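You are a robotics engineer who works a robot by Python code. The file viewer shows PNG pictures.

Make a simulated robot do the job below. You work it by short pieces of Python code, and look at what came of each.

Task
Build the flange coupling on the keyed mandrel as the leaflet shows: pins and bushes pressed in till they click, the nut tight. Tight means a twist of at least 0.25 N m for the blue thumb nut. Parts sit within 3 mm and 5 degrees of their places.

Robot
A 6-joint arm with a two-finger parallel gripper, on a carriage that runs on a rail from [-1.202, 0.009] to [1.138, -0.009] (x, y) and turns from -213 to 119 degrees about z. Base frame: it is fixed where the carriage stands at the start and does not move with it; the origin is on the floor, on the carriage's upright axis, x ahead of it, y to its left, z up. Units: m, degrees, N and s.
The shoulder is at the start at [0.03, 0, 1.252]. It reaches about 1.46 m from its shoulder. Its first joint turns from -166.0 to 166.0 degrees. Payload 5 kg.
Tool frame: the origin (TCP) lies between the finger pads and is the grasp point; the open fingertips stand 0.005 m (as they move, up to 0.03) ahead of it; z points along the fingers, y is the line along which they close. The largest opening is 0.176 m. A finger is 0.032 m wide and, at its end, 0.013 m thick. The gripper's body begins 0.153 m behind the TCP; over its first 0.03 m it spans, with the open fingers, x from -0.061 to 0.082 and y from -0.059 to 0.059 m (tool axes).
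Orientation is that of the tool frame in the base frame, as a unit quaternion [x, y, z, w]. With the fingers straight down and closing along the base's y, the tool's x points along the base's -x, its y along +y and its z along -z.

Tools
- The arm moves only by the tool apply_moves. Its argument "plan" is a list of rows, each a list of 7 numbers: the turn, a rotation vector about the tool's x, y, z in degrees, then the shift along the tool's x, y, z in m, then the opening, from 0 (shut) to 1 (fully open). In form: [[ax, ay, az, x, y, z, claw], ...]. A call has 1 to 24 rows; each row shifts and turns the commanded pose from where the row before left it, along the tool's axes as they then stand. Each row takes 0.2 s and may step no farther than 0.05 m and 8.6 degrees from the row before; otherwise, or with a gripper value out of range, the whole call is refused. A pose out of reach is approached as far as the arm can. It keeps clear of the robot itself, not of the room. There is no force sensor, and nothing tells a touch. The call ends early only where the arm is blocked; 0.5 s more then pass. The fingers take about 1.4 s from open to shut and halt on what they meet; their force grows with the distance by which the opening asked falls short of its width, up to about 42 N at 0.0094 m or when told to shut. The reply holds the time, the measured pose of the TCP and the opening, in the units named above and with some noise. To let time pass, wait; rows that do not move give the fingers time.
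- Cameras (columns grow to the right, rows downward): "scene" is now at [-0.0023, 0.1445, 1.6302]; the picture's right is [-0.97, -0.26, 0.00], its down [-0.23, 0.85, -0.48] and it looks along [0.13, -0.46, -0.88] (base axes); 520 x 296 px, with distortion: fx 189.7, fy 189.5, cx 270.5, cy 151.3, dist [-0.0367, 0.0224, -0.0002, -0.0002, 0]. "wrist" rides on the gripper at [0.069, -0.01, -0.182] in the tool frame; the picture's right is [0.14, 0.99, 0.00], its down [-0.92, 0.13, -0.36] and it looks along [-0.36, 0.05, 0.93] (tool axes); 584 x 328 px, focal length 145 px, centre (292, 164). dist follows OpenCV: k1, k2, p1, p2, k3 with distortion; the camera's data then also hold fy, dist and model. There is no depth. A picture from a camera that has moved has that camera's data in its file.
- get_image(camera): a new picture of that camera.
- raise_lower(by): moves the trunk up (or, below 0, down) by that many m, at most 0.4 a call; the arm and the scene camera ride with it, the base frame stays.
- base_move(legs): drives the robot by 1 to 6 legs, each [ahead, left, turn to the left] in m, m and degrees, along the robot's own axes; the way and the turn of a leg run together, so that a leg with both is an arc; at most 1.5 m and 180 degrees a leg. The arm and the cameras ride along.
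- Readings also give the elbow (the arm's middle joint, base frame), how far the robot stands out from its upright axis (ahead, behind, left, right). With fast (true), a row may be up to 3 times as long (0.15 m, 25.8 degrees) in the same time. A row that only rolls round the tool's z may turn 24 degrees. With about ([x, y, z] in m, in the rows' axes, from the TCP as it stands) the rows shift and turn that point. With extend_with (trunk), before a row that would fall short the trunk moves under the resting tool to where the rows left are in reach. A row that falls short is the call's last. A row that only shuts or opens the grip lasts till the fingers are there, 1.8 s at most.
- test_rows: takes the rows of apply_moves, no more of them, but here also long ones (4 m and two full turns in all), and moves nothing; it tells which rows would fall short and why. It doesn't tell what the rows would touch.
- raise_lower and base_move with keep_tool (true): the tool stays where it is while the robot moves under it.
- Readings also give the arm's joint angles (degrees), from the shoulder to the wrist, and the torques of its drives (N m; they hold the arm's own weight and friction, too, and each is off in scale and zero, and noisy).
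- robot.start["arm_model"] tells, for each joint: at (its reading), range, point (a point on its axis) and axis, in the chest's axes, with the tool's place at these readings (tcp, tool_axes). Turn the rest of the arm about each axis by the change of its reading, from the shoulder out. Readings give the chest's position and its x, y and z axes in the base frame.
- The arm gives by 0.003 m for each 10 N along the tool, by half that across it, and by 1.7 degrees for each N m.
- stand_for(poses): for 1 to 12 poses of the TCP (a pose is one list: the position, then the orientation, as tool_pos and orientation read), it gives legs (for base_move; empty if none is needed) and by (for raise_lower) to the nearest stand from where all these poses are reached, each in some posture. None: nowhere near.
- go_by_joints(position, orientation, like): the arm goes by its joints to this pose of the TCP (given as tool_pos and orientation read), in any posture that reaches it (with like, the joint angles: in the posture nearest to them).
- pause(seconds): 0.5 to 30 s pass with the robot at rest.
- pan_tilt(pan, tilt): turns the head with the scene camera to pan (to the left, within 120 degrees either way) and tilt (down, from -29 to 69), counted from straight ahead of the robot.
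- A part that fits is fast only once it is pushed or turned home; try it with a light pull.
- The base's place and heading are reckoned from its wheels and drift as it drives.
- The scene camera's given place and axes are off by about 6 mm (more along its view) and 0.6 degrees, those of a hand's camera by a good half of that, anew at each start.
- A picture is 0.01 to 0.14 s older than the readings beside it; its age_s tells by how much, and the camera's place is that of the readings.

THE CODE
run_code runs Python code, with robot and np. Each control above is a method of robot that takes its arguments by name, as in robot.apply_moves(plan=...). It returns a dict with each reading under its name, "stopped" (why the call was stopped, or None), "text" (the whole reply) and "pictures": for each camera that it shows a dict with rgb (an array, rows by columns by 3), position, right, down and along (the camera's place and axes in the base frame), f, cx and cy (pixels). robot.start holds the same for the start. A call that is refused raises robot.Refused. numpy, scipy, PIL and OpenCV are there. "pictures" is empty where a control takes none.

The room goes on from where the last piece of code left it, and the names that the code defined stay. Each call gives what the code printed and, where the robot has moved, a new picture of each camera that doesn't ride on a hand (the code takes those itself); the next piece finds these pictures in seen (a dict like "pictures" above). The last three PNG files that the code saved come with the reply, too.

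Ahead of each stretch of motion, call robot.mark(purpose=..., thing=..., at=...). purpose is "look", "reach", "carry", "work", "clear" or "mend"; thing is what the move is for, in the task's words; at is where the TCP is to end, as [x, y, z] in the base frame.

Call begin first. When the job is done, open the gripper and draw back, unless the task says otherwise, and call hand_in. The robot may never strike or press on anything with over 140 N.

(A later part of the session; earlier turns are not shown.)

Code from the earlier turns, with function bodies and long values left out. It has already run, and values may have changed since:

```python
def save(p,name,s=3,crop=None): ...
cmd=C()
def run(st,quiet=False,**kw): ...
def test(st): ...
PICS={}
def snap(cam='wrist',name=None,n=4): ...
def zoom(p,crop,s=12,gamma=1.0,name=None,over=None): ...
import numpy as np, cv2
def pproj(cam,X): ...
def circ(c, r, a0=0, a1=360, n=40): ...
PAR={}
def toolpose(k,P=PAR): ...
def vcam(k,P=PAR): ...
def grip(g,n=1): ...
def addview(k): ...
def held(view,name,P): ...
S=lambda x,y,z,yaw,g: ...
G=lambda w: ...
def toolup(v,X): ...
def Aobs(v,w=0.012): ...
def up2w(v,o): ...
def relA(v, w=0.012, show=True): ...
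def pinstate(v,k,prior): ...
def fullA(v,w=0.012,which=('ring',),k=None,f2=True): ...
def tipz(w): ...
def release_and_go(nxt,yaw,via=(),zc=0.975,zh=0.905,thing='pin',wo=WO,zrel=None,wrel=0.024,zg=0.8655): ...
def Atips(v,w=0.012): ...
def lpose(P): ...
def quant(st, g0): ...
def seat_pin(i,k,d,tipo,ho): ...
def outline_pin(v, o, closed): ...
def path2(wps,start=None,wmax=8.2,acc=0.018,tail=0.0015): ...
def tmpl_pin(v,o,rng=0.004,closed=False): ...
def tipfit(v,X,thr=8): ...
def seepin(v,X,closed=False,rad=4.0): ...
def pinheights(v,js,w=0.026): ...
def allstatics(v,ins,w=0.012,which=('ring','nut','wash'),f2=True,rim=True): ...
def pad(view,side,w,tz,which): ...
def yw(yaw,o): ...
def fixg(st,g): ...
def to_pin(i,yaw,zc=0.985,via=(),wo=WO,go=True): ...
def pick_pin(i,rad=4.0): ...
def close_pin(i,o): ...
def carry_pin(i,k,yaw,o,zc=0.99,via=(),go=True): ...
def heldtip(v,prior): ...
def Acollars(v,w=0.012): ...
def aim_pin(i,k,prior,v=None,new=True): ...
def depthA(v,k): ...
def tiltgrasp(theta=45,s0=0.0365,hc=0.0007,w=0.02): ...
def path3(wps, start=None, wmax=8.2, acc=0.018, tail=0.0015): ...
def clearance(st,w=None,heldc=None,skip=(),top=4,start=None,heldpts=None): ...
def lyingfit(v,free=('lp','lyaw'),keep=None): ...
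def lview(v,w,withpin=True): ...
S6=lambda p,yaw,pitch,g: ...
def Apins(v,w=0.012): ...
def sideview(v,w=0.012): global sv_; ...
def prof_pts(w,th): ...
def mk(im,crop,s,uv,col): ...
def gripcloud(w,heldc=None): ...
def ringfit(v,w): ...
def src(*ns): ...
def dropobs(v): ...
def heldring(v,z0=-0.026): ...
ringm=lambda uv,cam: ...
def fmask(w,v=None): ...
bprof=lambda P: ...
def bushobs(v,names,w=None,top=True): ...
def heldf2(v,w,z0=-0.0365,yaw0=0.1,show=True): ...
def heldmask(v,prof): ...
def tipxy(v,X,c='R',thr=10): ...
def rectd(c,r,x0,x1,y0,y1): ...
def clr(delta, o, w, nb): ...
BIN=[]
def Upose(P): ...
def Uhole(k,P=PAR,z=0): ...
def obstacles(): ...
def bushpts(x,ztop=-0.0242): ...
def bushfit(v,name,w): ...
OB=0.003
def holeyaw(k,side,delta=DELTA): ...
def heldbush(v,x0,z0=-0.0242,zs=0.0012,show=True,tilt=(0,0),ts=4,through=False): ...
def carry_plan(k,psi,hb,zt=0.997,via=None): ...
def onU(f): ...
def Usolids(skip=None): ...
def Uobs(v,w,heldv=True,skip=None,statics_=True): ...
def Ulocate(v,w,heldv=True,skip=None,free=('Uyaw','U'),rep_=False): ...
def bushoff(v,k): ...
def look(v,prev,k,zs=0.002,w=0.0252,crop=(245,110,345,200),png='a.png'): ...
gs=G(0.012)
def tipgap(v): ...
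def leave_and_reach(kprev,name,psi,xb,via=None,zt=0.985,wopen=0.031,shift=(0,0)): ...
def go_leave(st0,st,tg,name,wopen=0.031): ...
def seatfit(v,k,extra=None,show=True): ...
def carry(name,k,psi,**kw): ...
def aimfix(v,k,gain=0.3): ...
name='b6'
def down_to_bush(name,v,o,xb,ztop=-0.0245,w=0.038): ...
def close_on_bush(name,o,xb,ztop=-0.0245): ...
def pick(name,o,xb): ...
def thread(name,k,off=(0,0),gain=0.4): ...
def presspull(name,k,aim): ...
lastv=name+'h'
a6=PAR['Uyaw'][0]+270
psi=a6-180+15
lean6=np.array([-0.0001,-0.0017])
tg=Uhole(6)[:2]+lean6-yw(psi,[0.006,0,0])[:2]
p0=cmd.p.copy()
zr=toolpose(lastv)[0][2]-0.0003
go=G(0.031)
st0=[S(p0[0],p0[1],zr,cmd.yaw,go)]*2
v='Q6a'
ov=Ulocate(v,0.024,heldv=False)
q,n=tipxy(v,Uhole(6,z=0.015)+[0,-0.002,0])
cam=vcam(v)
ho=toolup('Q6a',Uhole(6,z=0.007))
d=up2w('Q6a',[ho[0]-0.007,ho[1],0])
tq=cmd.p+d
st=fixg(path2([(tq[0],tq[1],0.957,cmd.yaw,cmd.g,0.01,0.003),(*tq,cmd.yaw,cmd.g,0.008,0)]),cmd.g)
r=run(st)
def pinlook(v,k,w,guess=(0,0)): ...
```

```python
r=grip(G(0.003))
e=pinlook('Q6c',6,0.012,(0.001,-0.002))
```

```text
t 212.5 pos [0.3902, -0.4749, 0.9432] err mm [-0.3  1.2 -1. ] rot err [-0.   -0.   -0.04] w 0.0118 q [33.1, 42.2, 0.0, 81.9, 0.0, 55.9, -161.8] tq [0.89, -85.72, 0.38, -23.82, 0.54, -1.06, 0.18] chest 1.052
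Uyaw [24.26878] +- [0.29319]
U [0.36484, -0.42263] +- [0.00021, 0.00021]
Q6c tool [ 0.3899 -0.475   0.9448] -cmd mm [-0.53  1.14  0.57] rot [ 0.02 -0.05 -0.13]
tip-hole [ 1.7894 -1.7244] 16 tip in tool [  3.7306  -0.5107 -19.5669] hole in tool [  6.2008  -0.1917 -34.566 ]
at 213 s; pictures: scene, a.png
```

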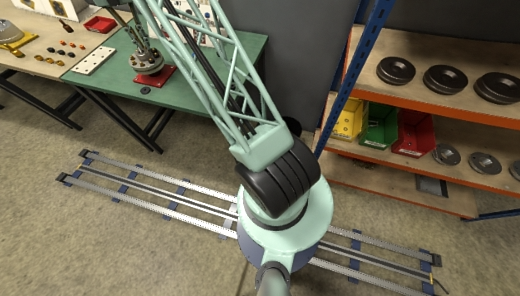

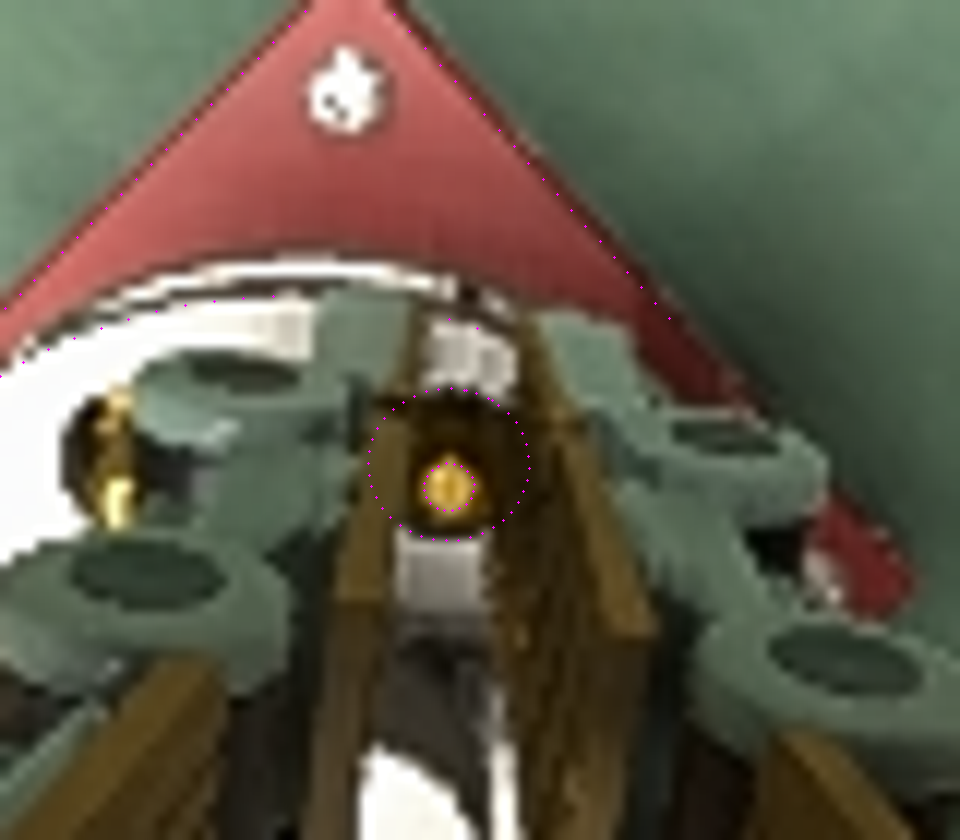

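```python
d=up2w('Q6c',[0.0017,0.0002,0]); a2=cmd.p[:2]+d[:2]; g=G(0.0); z0=0.9447
r=run([S(a2[0],a2[1],z,cmd.yaw,g) for z in (0.9442,0.9425,0.9395,0.9365,0.934)])
e=pinlook('Q6d',6,0.012,(0,0))
```

```text
t 213.7 pos [0.3898, -0.4746, 0.9429] err mm [0.6 0.3 8.9] rot err [-0.16  0.2  -0.04] w 0.0118 q [33.0, 42.3, 0.0, 81.8, -0.2, 56.0, -161.7] tq [-1.18, -60.38, 0.29, -16.22, 0.88, -2.64, 0.25] chest 1.0531
Uyaw [24.23399] +- [0.2941]
U [0.36476, -0.42277] +- [0.00021, 0.00021]
Q6d tool [ 0.3896 -0.4746  0.9442] -cmd mm [ 0.34  0.38 10.22] rot [-0.05  0.12 -0.06]
tip-hole [ 1.3005 -1.0679] 16 tip in tool [  3.9224  -0.4347 -19.0246] hole in tool [  5.5622  -0.1297 -34.0263]
at 214 s; pictures: scene, a.png
```

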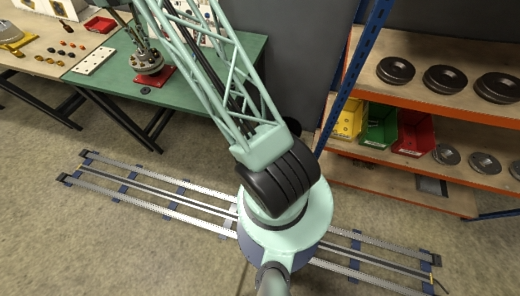

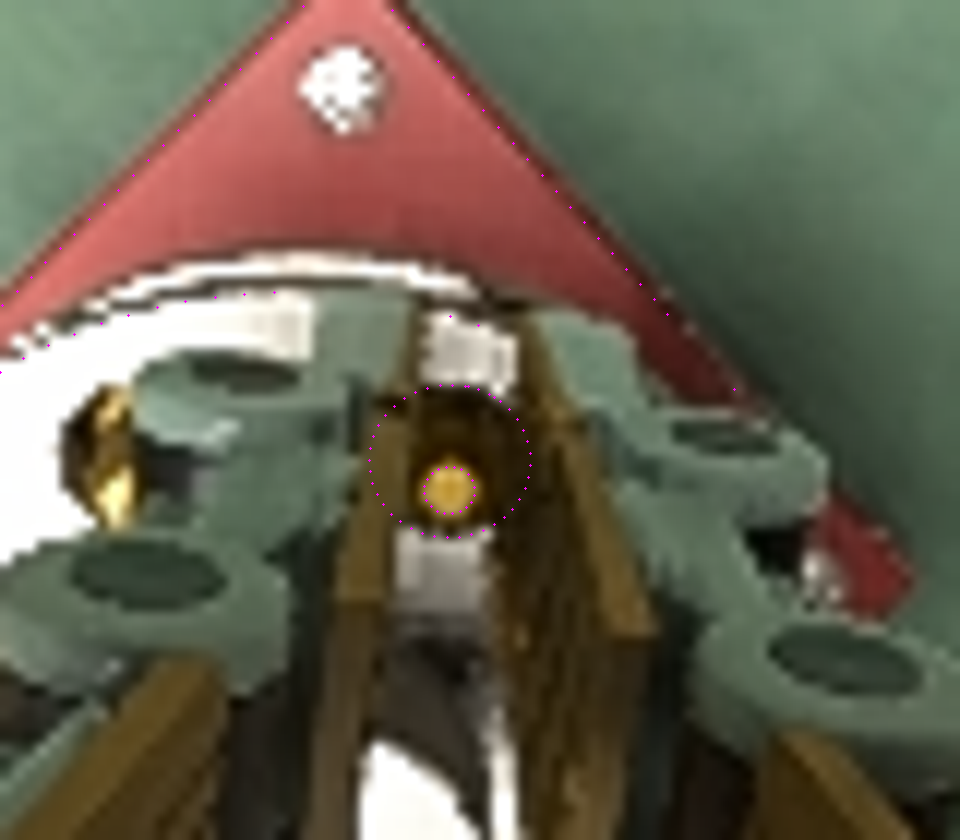

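```python
d=up2w('Q6d',[0.001,0.0002,0]); a2=cmd.p[:2]+d[:2]
r=run([S(a2[0],a2[1],z,cmd.yaw,g) for z in (0.939,0.944,0.947,0.9485)])
e=pinlook('Q6e',6,0.012,(0,0))
```

```text
t 214.6 pos [0.3887, -0.4748, 0.9428] err mm [ 0.2 -0.5 -5.7] rot err [-0.41 -0.06 -0.04] w 0.0117 q [33.0, 42.0, 0.0, 82.3, -0.3, 55.6, -161.5] tq [-1.49, -92.29, 0.58, -24.62, 1.17, -0.02, 0.14] chest 1.0524
Uyaw [24.17742] +- [0.29281]
U [0.36471, -0.42251] +- [0.00021, 0.0002]
Q6e tool [ 0.3888 -0.4739  0.9443] -cmd mm [ 0.37  0.34 -4.22] rot [-0.29 -0.05 -0.08]
tip-hole [ 0.7065 -0.6683] 16 tip in tool [  4.0062  -0.5025 -19.0593] hole in tool [  5.0377  -0.4123 -34.0551]
at 215 s; pictures: scene, a.png
```

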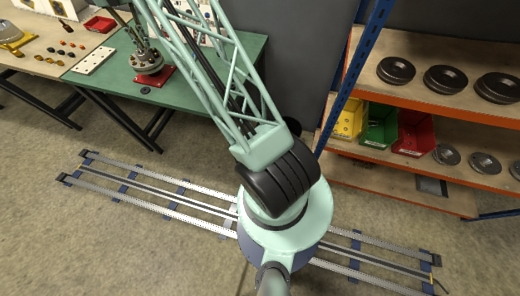

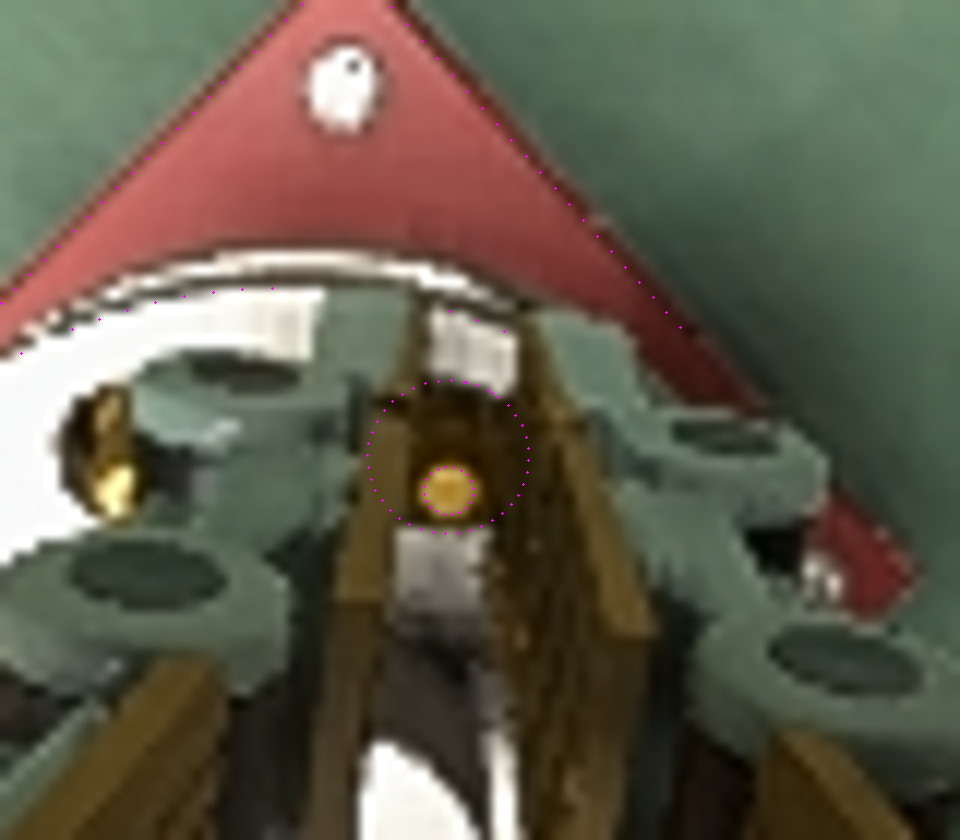

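```python
a_=PAR['Uyaw'][0]+90; psi=a_-22; tg=Uhole(2)[:2]-yw(psi,[-0.006,0,0])[:2]-np.array([0.0,0.0006])
p0=cmd.p.copy(); go=G(0.024)
st0=[S(p0[0],p0[1],0.9445,cmd.yaw,go)]*2
st=fixg(path2([(p0[0],p0[1],1.006,cmd.yaw,go,0.025,0.016),(tg[0],tg[1],1.006,psi,go,0.04,0.016),(tg[0],tg[1],0.967,psi,go,0.02,0)],start=st0[-1]),go)
c=clearance(st,start=st0[-1],top=6); assert c>0.002
r=run(st0); assert r['gripper_width']>0.022
e=pinlook('Q6f',6,0.024,(0,0)); zoom(PICS['Q6f'],(255,120,335,190),12,1.0,'b.png')
robot.mark(purpose='mend',thing='leaning pin',at=[float(tg[0]),float(tg[1]),0.9445])
r=run(st)
e=pinlook('Q2a',2,0.024,(-0.0005,0.0015))
```

```text
11 rows; clearance mm [('bush5', 1.7, 0), ('in6', 5.2, 0), ('flange', 7.0, 0), ('in5', 8.3, 0), ('in7', 9.4, 0), ('hub', 12.0, 9)]
Traceback (most recent call last):
  File "code157", line 6, in <module>
    c=clearance(st,start=st0[-1],top=6); assert c>0.002
                                                ^^^^^^^
AssertionError
at 215 s; pictures: none, as the robot has not moved
```

```python
go=G(0.019); st0=[S(p0[0],p0[1],0.9445,cmd.yaw,go)]*2
st=quant(path2([(p0[0],p0[1],1.006,cmd.yaw,go,0.025,0.016),(tg[0],tg[1],1.006,psi,G(0.024),0.04,0.016),(tg[0],tg[1],0.967,psi,G(0.024),0.02,0)],start=st0[-1]),go)
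c=clearance(st,start=st0[-1],top=6); assert c>0.002
r=run(st0); assert r['gripper_width']>0.017
e=pinlook('Q6f',6,0.019,(0,0)); zoom(PICS['Q6f'],(255,120,335,190),12,1.0,'b.png')
robot.mark(purpose='mend',thing='leaning pin',at=[float(tg[0]),float(tg[1]),0.9445])
r=run(st)
e=pinlook('Q2a',2,0.024,(-0.0005,0.0015))
```

```text
11 rows; clearance mm [('in6', 2.7, 0), ('bush5', 2.9, 0), ('flange', 7.3, 0), ('in5', 9.5, 0), ('in7', 11.9, 0), ('hub', 12.0, 9)]
t 215.4 pos [0.3914, -0.4733, 0.9436] err mm [ 2.9  1.  -0.9] rot err [-0.36  0.04 -0.04] w 0.0187 q [32.9, 42.2, 0.0, 82.2, -0.4, 55.6, -161.4] tq [1.28, -85.28, -0.82, -23.43, 0.31, -1.11, 0.18] chest 1.0526
Uyaw [24.19189] +- [0.20164]
U [0.36462, -0.4227] +- [0.00019, 0.00019]
Q6f tool [ 0.3902 -0.4735  0.9435] -cmd mm [ 1.76  0.78 -0.99] rot [-0.33  0.07 -0.08]
tip-hole [ 1.0919 -0.5606] 16 tip in tool [  4.2623   0.6267 -18.297 ] hole in tool [  5.4397   1.0532 -33.2949]
t 218.0 pos [0.3449, -0.3677, 0.964] err mm [ 1.7  2.  -3. ] rot err [ 0.08  0.08 -0.07] w 0.0233 q [28.4, 34.1, 0.0, 95.8, 0.0, 50.1, -120.2] tq [0.49, -76.59, -0.28, -22.01, 0.46, -0.93, 0.12] chest 1.0526
Uyaw [24.25203] +- [0.0663]
U [0.36502, -0.42269] +- [0.00014, 0.00018]
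Q2a tool [ 0.3447 -0.3681  0.9644] -cmd mm [ 1.5   1.61 -2.59] rot [ 0.03  0.17 -0.01]
tip-hole [-0.7189  1.8123] 16 tip in tool [ -5.3606   1.8283 -39.2102] hole in tool [ -7.2089   1.1342 -54.207 ]
at 218 s; pictures: scene, b.png, a.png
```

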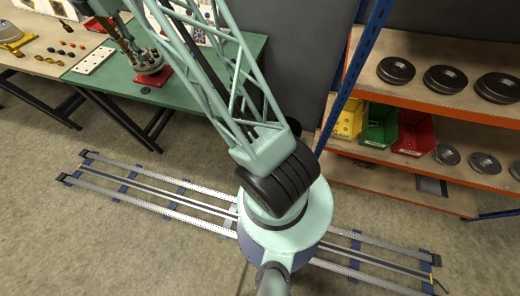

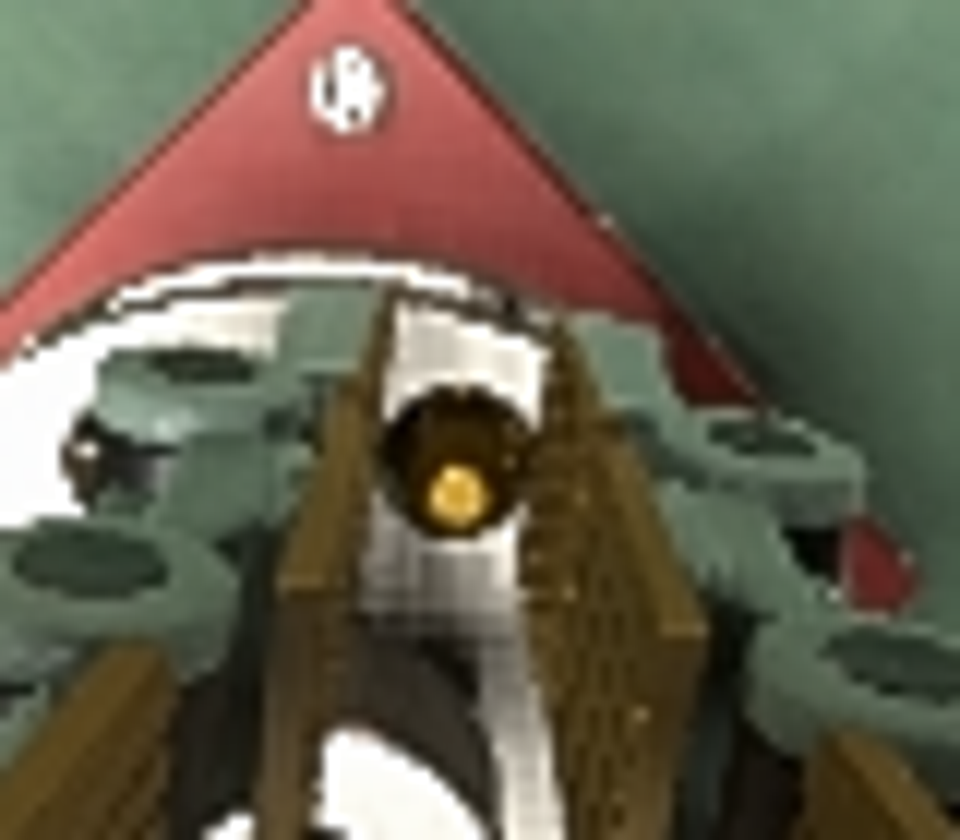

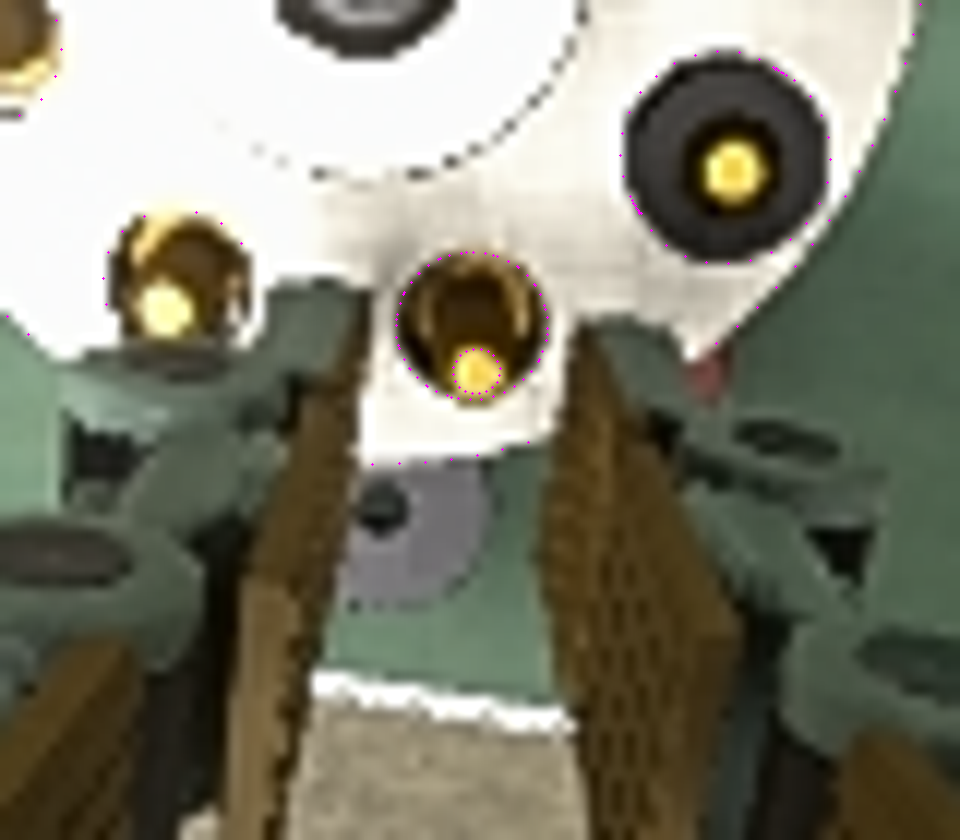

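```python
ho=toolup('Q2a',Uhole(2,z=0.007)); err=toolpose('Q2a')[0]-cmd.p
tq=cmd.p+up2w('Q2a',[ho[0]+0.007,ho[1],0])+0.4*(err-np.array([0.0003,0.0006,0])); tq[2]=0.9452
st=fixg(path2([(tq[0],tq[1],0.957,cmd.yaw,cmd.g,0.01,0.003),(*tq,cmd.yaw,cmd.g,0.008,0)]),cmd.g); assert clearance(st,top=5)>0.002
r=run(st)
e=pinlook('Q2b',2,0.024,(-0.0005,0.0015))
```

```text
4 rows; clearance mm [('flange', 5.0, 3), ('in2', 5.2, 1), ('bush3', 5.3, 1), ('in1', 9.8, 1), ('in3', 11.9, 1)]
t 218.9 pos [0.3437, -0.3693, 0.9439] err mm [ 1.2  0.2 -1.3] rot err [ 0.08 -0.08 -0.07] w 0.0233 q [28.5, 35.1, 0.0, 96.9, 0.0, 48.1, -120.3] tq [0.15, -74.86, -0.12, -23.15, 0.22, -1.04, 0.16] chest 1.0526
Uyaw [24.26553] +- [0.06355]
U [0.36506, -0.42254] +- [0.00014, 0.00018]
Q2b tool [ 0.3429 -0.3681  0.9444] -cmd mm [ 0.43  1.38 -0.84] rot [-0.02  0.11  0.03]
tip-hole [-0.7215  1.8343] 16 tip in tool [ -5.1595   0.1434 -19.1634] hole in tool [ -7.0156  -0.5365 -34.1626]
at 219 s; pictures: scene, a.png
```

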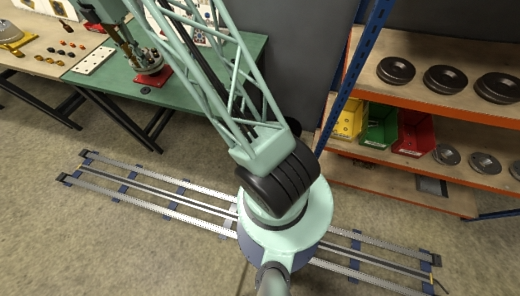

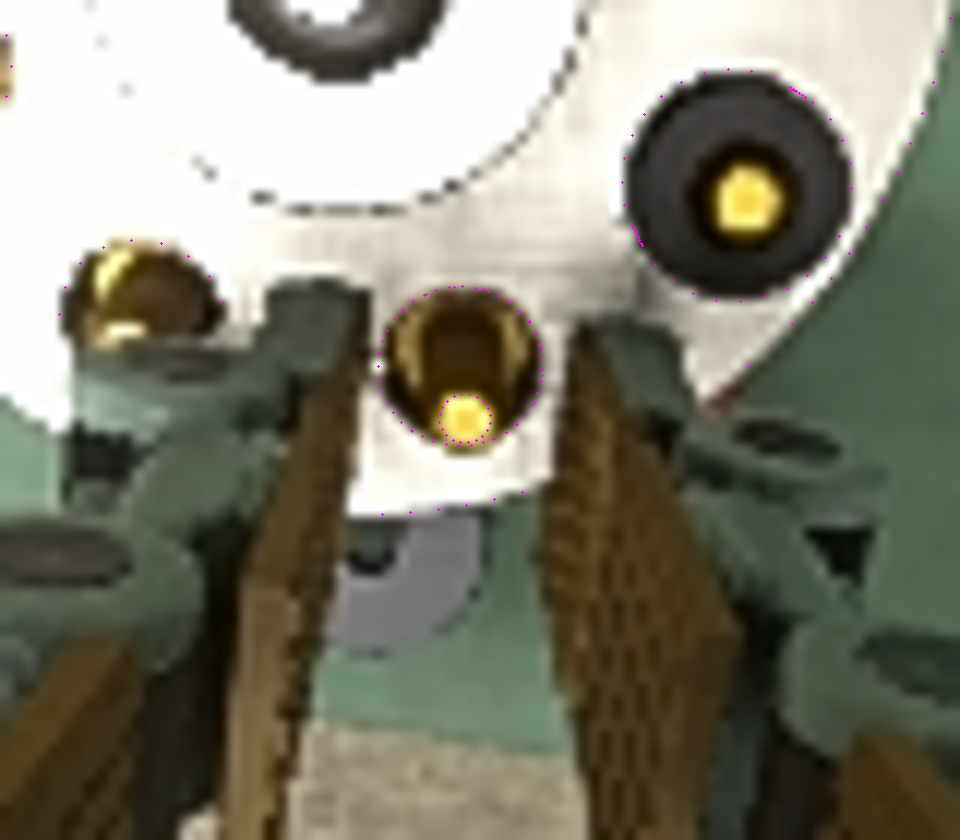

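```python
g=G(0.0); r=grip(g)
d=up2w('Q2b',[-0.0017,-0.0002,0]); a2=cmd.p[:2]+d[:2]
r=run([S(a2[0],a2[1],z,cmd.yaw,g) for z in (0.9452,0.947,0.9488)])
e=pinlook('Q2c',2,0.012,(0,0))
```

```text
t 219.7 pos [0.3439, -0.3693, 0.9436] err mm [ 1.4  0.2 -1.6] rot err [ 0.08 -0.08 -0.07] w 0.0121 q [28.5, 35.1, 0.0, 96.9, 0.0, 48.1, -120.4] tq [1.5, -75.69, 0.33, -22.27, 0.2, -0.87, 0.21] chest 1.0526
t 220.6 pos [0.3434, -0.3704, 0.9445] err mm [ 0.6  0.8 -4.3] rot err [0.4  0.09 0.09] w 0.0121 q [28.7, 35.2, 0.0, 96.5, 0.4, 48.6, -120.8] tq [1.69, -86.22, -0.82, -26.44, -0.44, -1.68, 0.33] chest 1.0525
Uyaw [24.25442] +- [0.06579]
U [0.36511, -0.42257] +- [0.00013, 0.00018]
Q2c tool [ 0.3435 -0.3699  0.9442] -cmd mm [ 0.72  1.32 -4.57] rot [0.41 0.23 0.01]
tip-hole [0.0111 0.3426] 16 tip in tool [ -5.0721  -0.1453 -18.9917] hole in tool [ -5.5231  -0.1772 -33.9888]
at 221 s; pictures: scene, a.png
```

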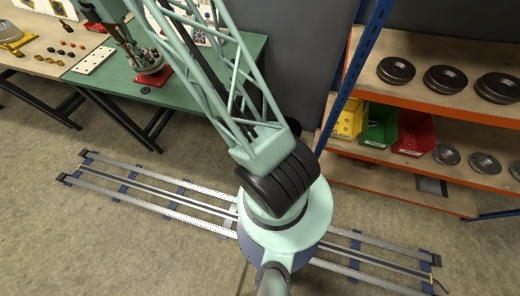

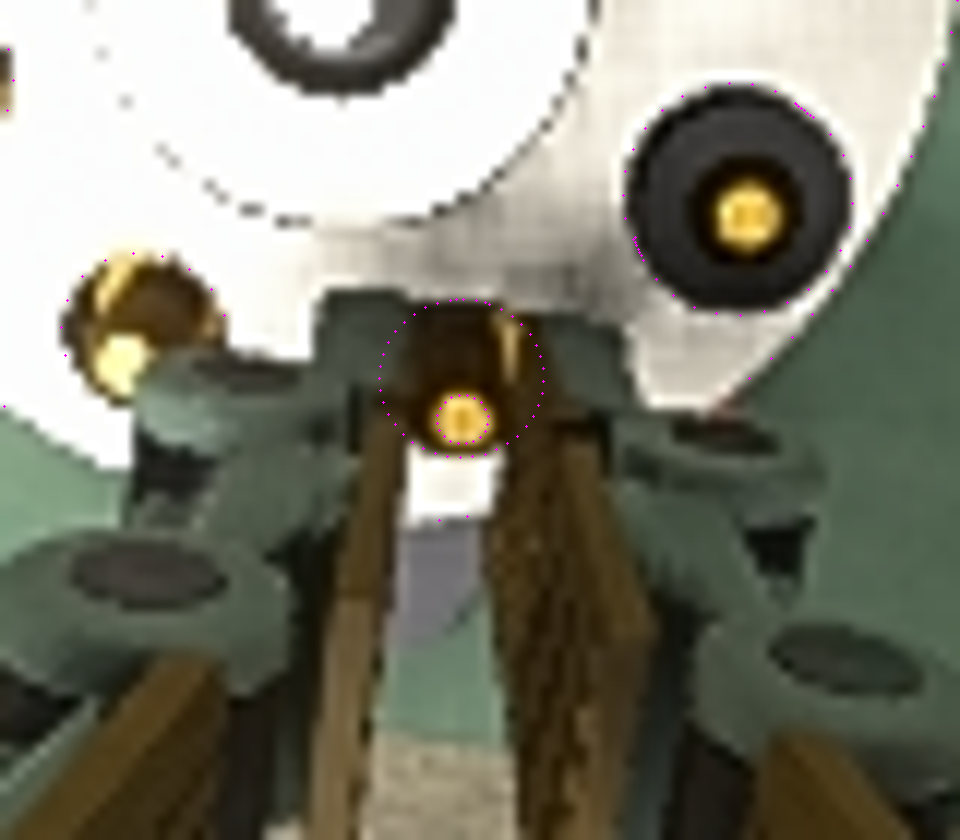

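```python
def holeyaw(k,side,delta,ob=OB):
    ps=(PAR['Uyaw'][0]+45*k+delta-(0 if side=='out' else 180)+180)%360-180
    return ps,(-ob if side=='out' else ob)
MOFF=np.array([0.0003,0.0002,0.0])
lastv='Q2c'; name='b5'; k=2; psi,xb=holeyaw(k,'out',-28); print(psi,xb)
st0,st,tg,c=leave_and_reach(-1,name,psi,xb,wopen=0.021,zt=0.98); assert c>0.002; test(st0+st)
clearance([S(tg[0],tg[1],0.864,psi,G(0.038))],start=st[-1])
o,ov=go_leave(st0,st,tg,name,wopen=0.021)
save(PICS[name+'a'],'b.png',2.5)
```

```text
86.25441609221798 -0.003
13 rows; clearance mm [('in2', 3.7, 0), ('bush3', 3.8, 0), ('flange', 6.4, 0), ('hub', 9.9, 1)]
12 rows; clearance mm [('in2', 8.6, 0), ('hub', 9.9, 0), ('bush3', 11.4, 0), ('in3', 13.0, 0)]
15 every row is in reach
1 rows; clearance mm [('b4', 5.6, 0), ('b5', 6.2, 0), ('table', 15.7, 0), ('b3', 36.0, 0)]
t 221.5 pos [0.3443, -0.3713, 0.9429] err mm [ 1.5 -0.1 -1. ] rot err [-0.17  0.16  0.09] w 0.0203 q [28.6, 35.2, 0.0, 96.8, -0.1, 47.9, -120.4] tq [0.53, -76.93, -0.14, -21.91, 0.28, -0.97, 0.31] chest 1.0526
t 224.4 pos [0.0167, -0.4232, 0.8879] err mm [ 1.5 -0.8 -2.1] rot err [0.08 0.08 0.34] w 0.0376 q [49.4, 25.1, 0.0, 128.6, 0.2, 26.4, -135.8] tq [0.87, -56.38, 0.72, -16.18, 0.3, -0.76, 0.18] chest 1.0526
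('bob5', 'b5a') 44 / 136 mean -0.20 rms 0.34
('bib5', 'b5a') 20 / 20 mean 0.06 rms 0.13
b5 top in tool mm [ -1.7975   1.0261 -47.6537] seen-old [-0.3932  0.7122]
at 224 s; pictures: scene, b.png
```

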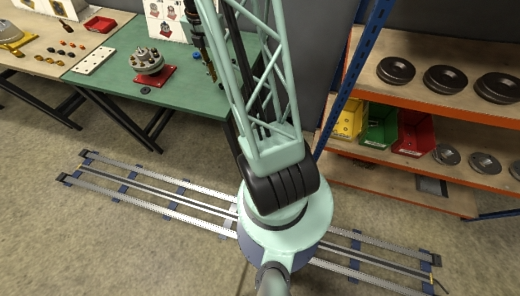

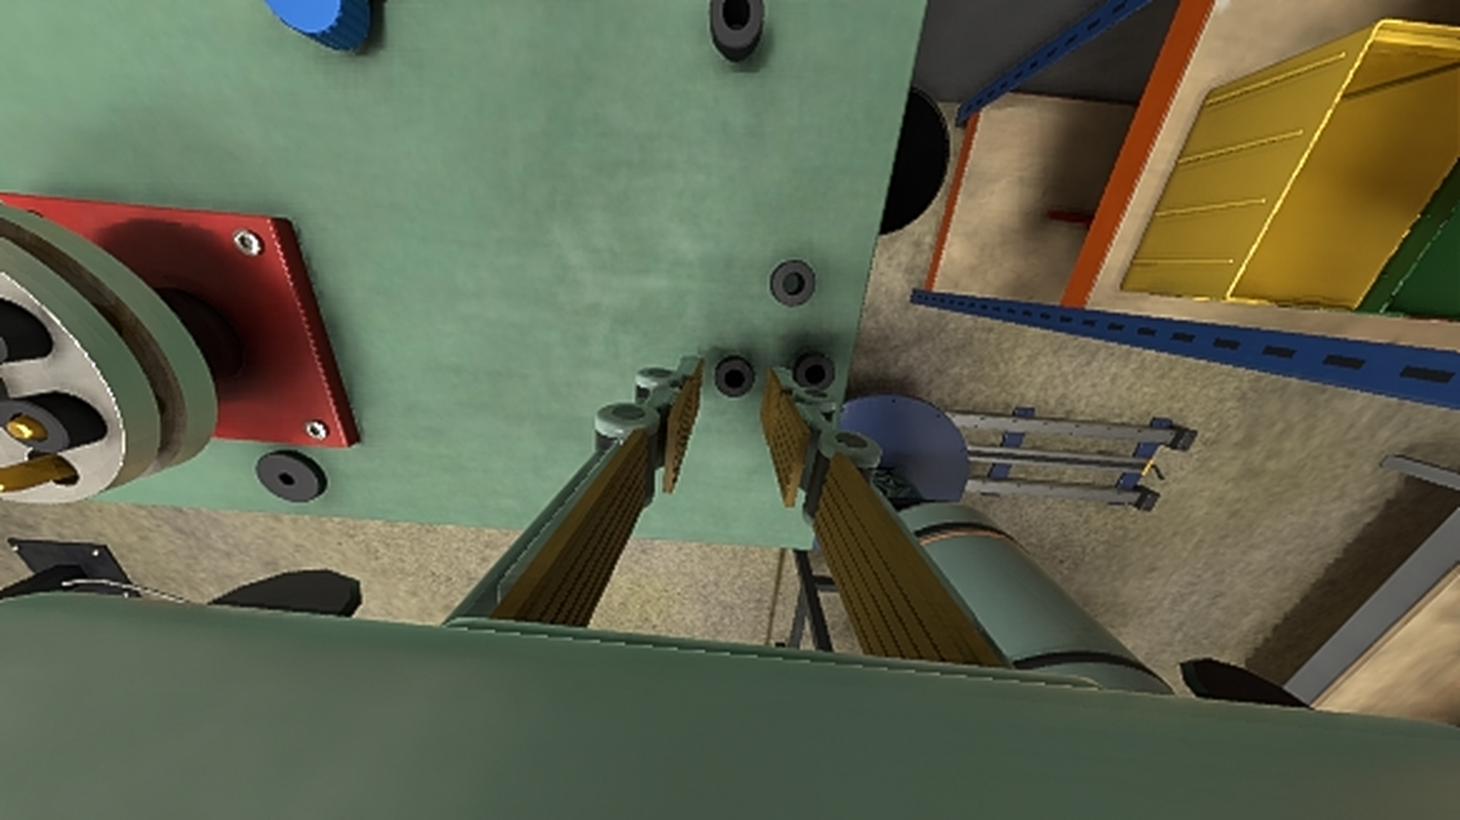

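```python
pick(name,o,xb)
carry(name,k,psi)
```

```text
err now [ 1.2886 -1.1608 -2.044 ] shift [ -0.5827   0.766  -23.7632]
3 rows; clearance mm [('b4', 5.0, 2), ('b5', 5.5, 2), ('table', 17.9, 2), ('b3', 36.7, 1)]
t 225.3 pos [0.0174, -0.4237, 0.8649] err mm [ 2.8 -2.1 -1.3] rot err [0.08 0.08 0.26] w 0.0376 q [49.5, 27.0, 0.0, 129.4, 0.2, 23.7, -135.8] tq [0.34, -56.79, 0.95, -16.09, 0.28, -0.8, 0.34] chest 1.0526
('bob5', 'b5b') 43 / 136 mean -0.14 rms 0.33
('bib5', 'b5b') 20 / 20 mean 0.00 rms 0.12
b5 top in tool mm [ -2.1215   0.1324 -24.6205] seen-old [ 0.5249 -0.1939]
t 225.8 pos [0.0175, -0.424, 0.8647] err mm [ 2.9 -2.4 -1.5] rot err [0.08 0.08 0.26] w 0.0254 q [49.5, 27.0, 0.0, 129.4, 0.1, 23.6, -135.7] tq [0.91, -57.23, 0.41, -15.17, 0.3, -0.79, 0.27] chest 1.0526
b5cHp [-0.00166, 8e-05, -0.02436] +- [0.0002, 0.00012, 0.00049]
b5cHtilt [-0.00357, 0.256] +- [0.29838, 1.58947]
('Ho', 'b5c') 13 / 136 mean 0.03 rms 0.15
('Hi', 'b5c') 24 / 24 mean -0.03 rms 0.11
('Ht', 'b5c') 9 / 9 mean 0.17 rms 0.23
14 rows; clearance mm [('in2', 7.0, 13), ('hub', 10.4, 13), ('b4', 11.4, 0), ('bush3', 20.1, 13)]
t 228.9 pos [0.3447, -0.3732, 0.9754] err mm [ 1.1  0.5 -2. ] rot err [ 0.08 -0.08  0.26] w 0.0254 q [28.7, 33.7, 0.0, 95.2, 0.1, 51.1, -115.0] tq [0.5, -75.73, 0.11, -23.21, 0.31, -0.99, 0.28] chest 1.0526
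b5dHp [-0.00176, -1e-05, -0.02453] +- [0.00034, 0.00015, 0.00095]
b5dHtilt [-0.01009, -1.93336] +- [0.29897, 1.77405]
('Ho', 'b5d') 12 / 136 mean 0.12 rms 0.17
('Hi', 'b5d') 20 / 24 mean -0.08 rms 0.26
('Ht', 'b5d') 9 / 9 mean 0.22 rms 0.40
Uyaw [24.27638] +- [0.07579]
U [0.36491, -0.42271] +- [0.00014, 0.00018]
b5d tool [ 0.3437 -0.3725  0.975 ] -cmd mm [ 0.08  1.2  -2.37] rot [0.04 0.02 0.27]
bush top [ 0.3436 -0.3742  0.9505] bottom [ 0.3437 -0.3735  0.9285] top-hole mm [ 0.0879  1.0587 40.2539] bottom-hole [ 0.1306  1.8131 18.2669]
at 229 s; pictures: scene, b.png, a.png
```

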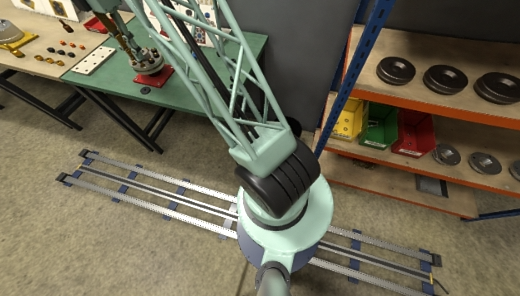

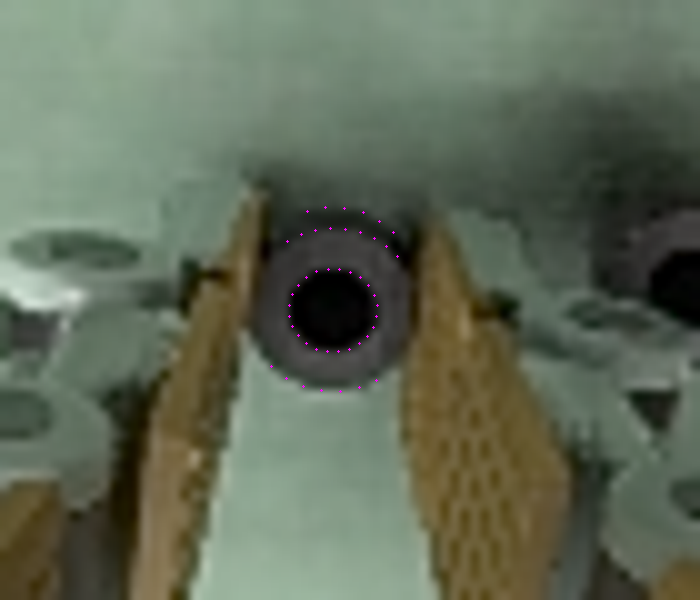

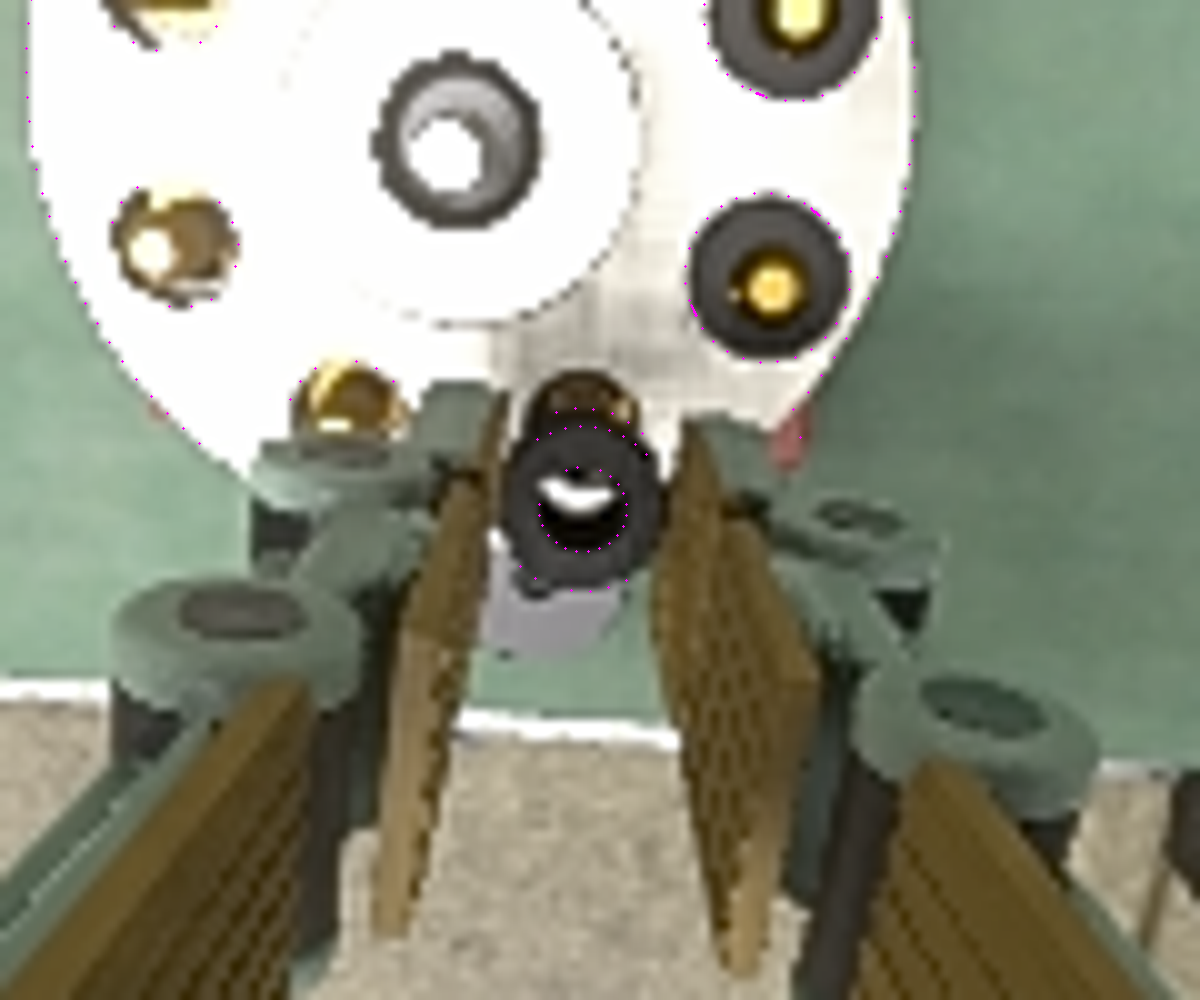

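```python
def seat(name,k,off=(0,0),gain=0.25):
    aim,zs=thread(name,k,off,gain)
    t,R=held(name+'e',name+'eH',PAR); dtau=PICS[name+'e']['read']['joint torques'][1]-PICS[name+'d']['read']['joint torques'][1]
    assert t[2]<0.9228 and dtau<9 and np.linalg.norm((t-Uhole(k))[:2])<0.0018,'not down at the seat'
    presspull(name,k,aim); return aim
aim=seat(name,k)
```

```text
shift [-0.1434 -0.8089]
7 rows; clearance mm [('bush3', 2.9, 5), ('flange', 4.9, 6), ('hub', 4.9, 1), ('in1', 8.0, 5)]
t 230.5 pos [0.3443, -0.3742, 0.9459] err mm [0.8 0.3 0.7] rot err [0.17 0.16 0.26] w 0.0254 q [28.8, 35.3, 0.0, 96.2, 0.1, 48.7, -115.1] tq [2.01, -73.3, -0.22, -21.55, -0.18, -2.2, 0.4] chest 1.0527
b5eHp [-0.00142, 5e-05, -0.02436] +- [0.0002, 0.00012, 0.00049]
b5eHtilt [-0.00137, 1.49029] +- [0.29796, 1.60355]
('Ho', 'b5e') 13 / 136 mean 0.18 rms 0.25
('Hi', 'b5e') 24 / 24 mean -0.17 rms 0.22
('Ht', 'b5e') 9 / 9 mean -0.14 rms 0.20
Uyaw [24.22433] +- [0.06784]
U [0.36501, -0.42274] +- [0.00014, 0.00018]
b5e tool [ 0.3438 -0.3737  0.9458] -cmd mm [0.34 0.86 0.67] rot [0.2  0.26 0.27]
bush top [ 0.3436 -0.375   0.9215] bottom [ 0.3435 -0.3755  0.8995] top-hole mm [-0.0842  0.3413 11.2682] bottom-hole [ -0.2183  -0.1545 -10.7258]
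tip over top mm 2.7  side -0.51 n 16
t 231.8 pos [0.3454, -0.3727, 0.9464] err mm [ 1.9  1.8 13. ] rot err [-0.08 -0.08  0.1 ] w 0.0254 q [28.7, 35.3, 0.0, 96.5, 0.0, 48.1, -114.8] tq [0.07, -49.31, -0.12, -13.89, 1.02, -2.68, -0.01] chest 1.0529
t 232.9 pos [0.3441, -0.3745, 0.9461] err mm [ 0.6  0.  -2.9] rot err [0.09 0.24 0.34] w 0.0254 q [28.8, 35.3, 0.0, 96.2, 0.0, 48.8, -115.1] tq [1.97, -78.33, -0.23, -21.83, 0.26, -0.06, 0.33] chest 1.0532
b5f held [ -1.3056   0.0875 -24.3602]
Uyaw [23.31898] +- [0.07059]
U [0.36496, -0.42309] +- [0.00015, 0.00018]
b5f tool [ 0.3441 -0.3731  0.9446] -cmd mm [ 0.6   1.42 11.2 ] rot [-0.24  0.02  0.14]
bush top [ 0.3439 -0.3745  0.9202] bottom [ 0.3438 -0.3758  0.8982] top-hole mm [-0.459   0.8397 10.0054] bottom-hole [ -0.5358  -0.424  -11.9581]
tip over top mm 2.8  side -0.14 n 16
b5h held [ -1.3842   0.1645 -24.3523]
Uyaw [23.78132] +- [0.06964]
U [0.36491, -0.42313] +- [0.00015, 0.00019]
b5h tool [ 0.344  -0.3737  0.9454] -cmd mm [ 0.54  0.8  -3.57] rot [0.05 0.34 0.36]
bush top [ 0.3436 -0.3751  0.921 ] bottom [ 0.3435 -0.3758  0.8991] top-hole mm [-0.2972  0.4776 10.8374] bottom-hole [ -0.475   -0.2801 -11.1488]
tip over top mm 3.3  side -0.59 n 16
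j2 hover -75.7 seat -73.3 press -49.3 pull -78.3
at 233 s; pictures: scene, a.png
```

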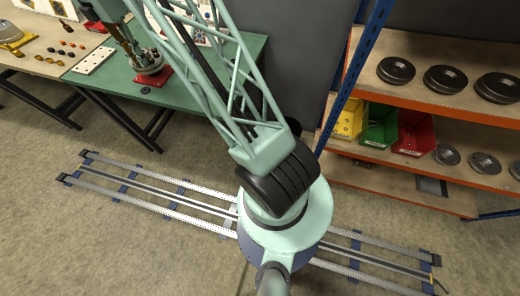

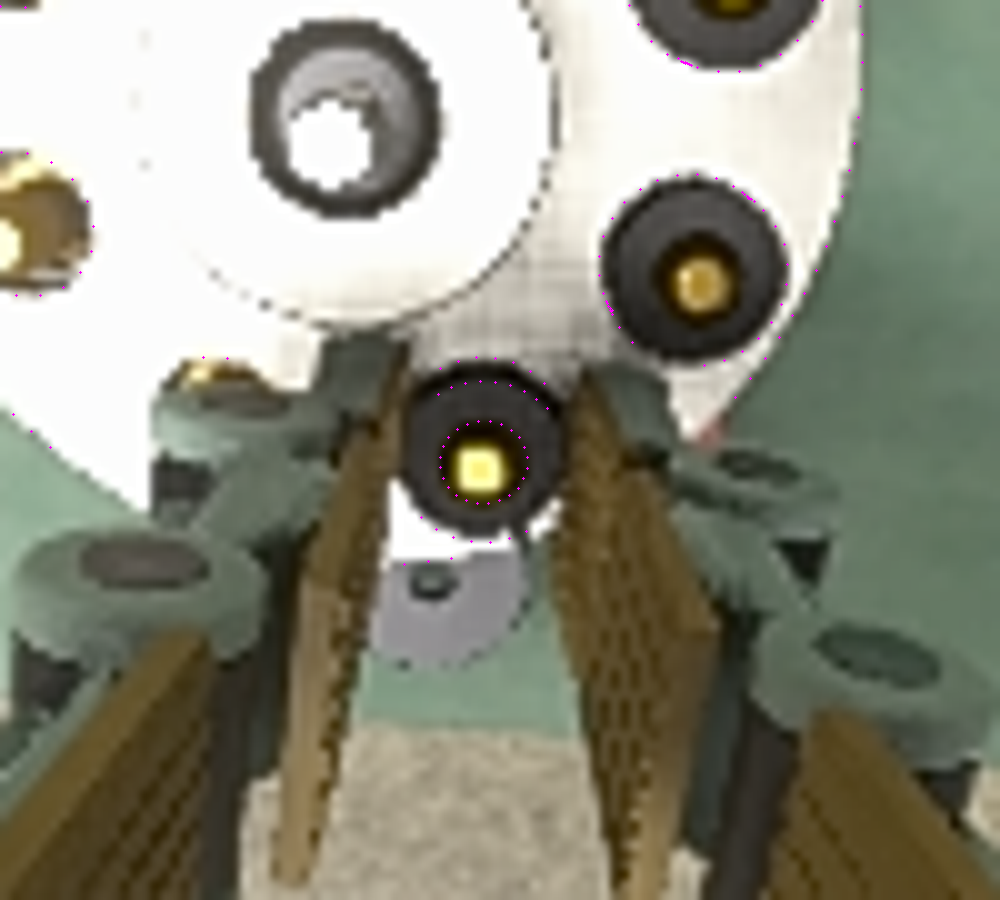

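```python
def pullmore(name,k,dz=0.002):
    r=run([S(cmd.p[0],cmd.p[1],cmd.p[2]+dz,cmd.yaw,cmd.g)]); v=name+'h'; snap('wrist',v,6); addview(v); hb=PAR[name+'cHp']
    ov=heldbush(v,hb[0],hb[2],0.0005,show=False); print(v,'held',PAR[v+'Hp']*1000); ov+=Ulocate(v,0.0254,skip=k); bushoff(v,k); tipgap(v)
pullmore(name,k)
```

```text
t 233.3 pos [0.3439, -0.3747, 0.9464] err mm [ 0.4 -0.2 -4.6] rot err [0.17 0.32 0.26] w 0.0254 q [28.8, 35.3, 0.0, 96.0, 0.0, 49.1, -115.0] tq [0.92, -83.48, 0.07, -24.04, 0.34, -0.73, 0.42] chest 1.0532
b5h held [ -1.4296   0.0894 -24.3652]
Uyaw [24.0748] +- [0.06972]
U [0.36492, -0.42301] +- [0.00015, 0.00018]
b5h tool [ 0.344  -0.3739  0.9458] -cmd mm [ 0.46  0.6  -5.14] rot [0.18 0.54 0.3 ]
bush top [ 0.3436 -0.3753  0.9215] bottom [ 0.3433 -0.376   0.8995] top-hole mm [-0.1515  0.2697 11.254 ] bottom-hole [ -0.4015  -0.426  -10.7336]
tip over top mm 3.5  side -0.67 n 16
at 233 s; pictures: scene
```

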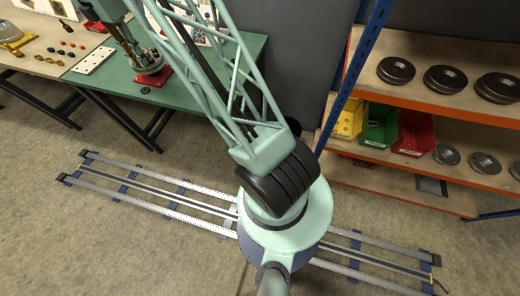

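```python
def presspull(name,k,aim):
    z0=toolpose(name+'e')[0][2]; z0=min(z0,0.9208-PAR[name+'cHp'][2]+0.0005)-0.0005
    robot.mark(purpose='work',thing='bush',at=[float(aim[0]),float(aim[1]),float(z0)])
    r=run([S(aim[0],aim[1],z0-d,cmd.yaw,gs) for d in (0.001,0.004,0.007,0.010,0.0118)]); tp=r['joint torques'][1]
    snap('wrist',name+'f',6); addview(name+'f')
    r=run([S(aim[0],aim[1],z0+d,cmd.yaw,gs) for d in (-0.006,0.0,0.0033,0.0048)])
    snap('wrist',name+'h',6); addview(name+'h'); hb=PAR[name+'cHp']
    for v in (name+'f',name+'h'):
        ov=heldbush(v,hb[0],hb[2],0.0005,show=False); print(v,'held',PAR[v+'Hp']*1000); ov+=Ulocate(v,0.0254,skip=k); bushoff(v,k); tipgap(v)
    zoom(PICS[v],(245,110,345,200),10,0.8,'a.png',ov)
    print('j2 hover %.1f seat %.1f press %.1f pull %.1f'%(PICS[name+'d']['read']['joint torques'][1],PICS[name+'e']['read']['joint torques'][1],tp,r['joint torques'][1]))
BIN.append(2); lastv=name+'h'; kprev=2; name='b4'; k=1; psi,xb=holeyaw(k,'out',-28,0.004); print(psi,xb)
st0,st,tg,c=leave_and_reach(kprev,name,psi,xb,wopen=0.030); test(st0+st); assert c>0.001
clearance([S(tg[0],tg[1],0.864,psi,G(0.038))],start=st[-1])
o,ov=go_leave(st0,st,tg,name,wopen=0.030)
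save(PICS[name+'a'],'b.png',2.5)
```

```text
41.07480373607666 -0.004
14 rows; clearance mm [('bush3', 3.1, 0), ('hub', 4.2, 1), ('in1', 6.0, 0), ('flange', 7.8, 0)]
13 rows; clearance mm [('hub', 4.2, 0), ('in1', 12.8, 0), ('in2', 13.0, 0), ('bush2', 13.1, 0)]
16 every row is in reach
1 rows; clearance mm [('b4', 6.4, 0), ('b3', 10.5, 0), ('table', 15.7, 0), ('b1', 123.5, 0)]
t 234.4 pos [0.3449, -0.374, 0.9441] err mm [ 1.4  0.5 -1.4] rot err [-0.09 -0.24  0.34] w 0.0304 q [28.8, 35.1, 0.0, 96.8, 0.1, 47.7, -115.0] tq [0.21, -75.91, 0.74, -22.1, 0.36, -0.79, 0.24] chest 1.0533
t 237.5 pos [-0.0309, -0.4318, 0.8899] err mm [ 2.1 -2.2 -0.1] rot err [-0.07 -0.15  0.14] w 0.038 q [53.9, 23.7, 0.0, 131.4, 0.3, 24.9, -95.1] tq [0.11, -54.8, 0.58, -16.6, 0.42, -0.85, 0.2] chest 1.0533
('bob4', 'b4a') 44 / 136 mean -0.15 rms 0.31
('bib4', 'b4a') 20 / 20 mean 0.03 rms 0.12
b4 top in tool mm [ -3.4508   2.9033 -48.1575] seen-old [0.1636 0.2944]
at 237 s; pictures: scene, b.png
```

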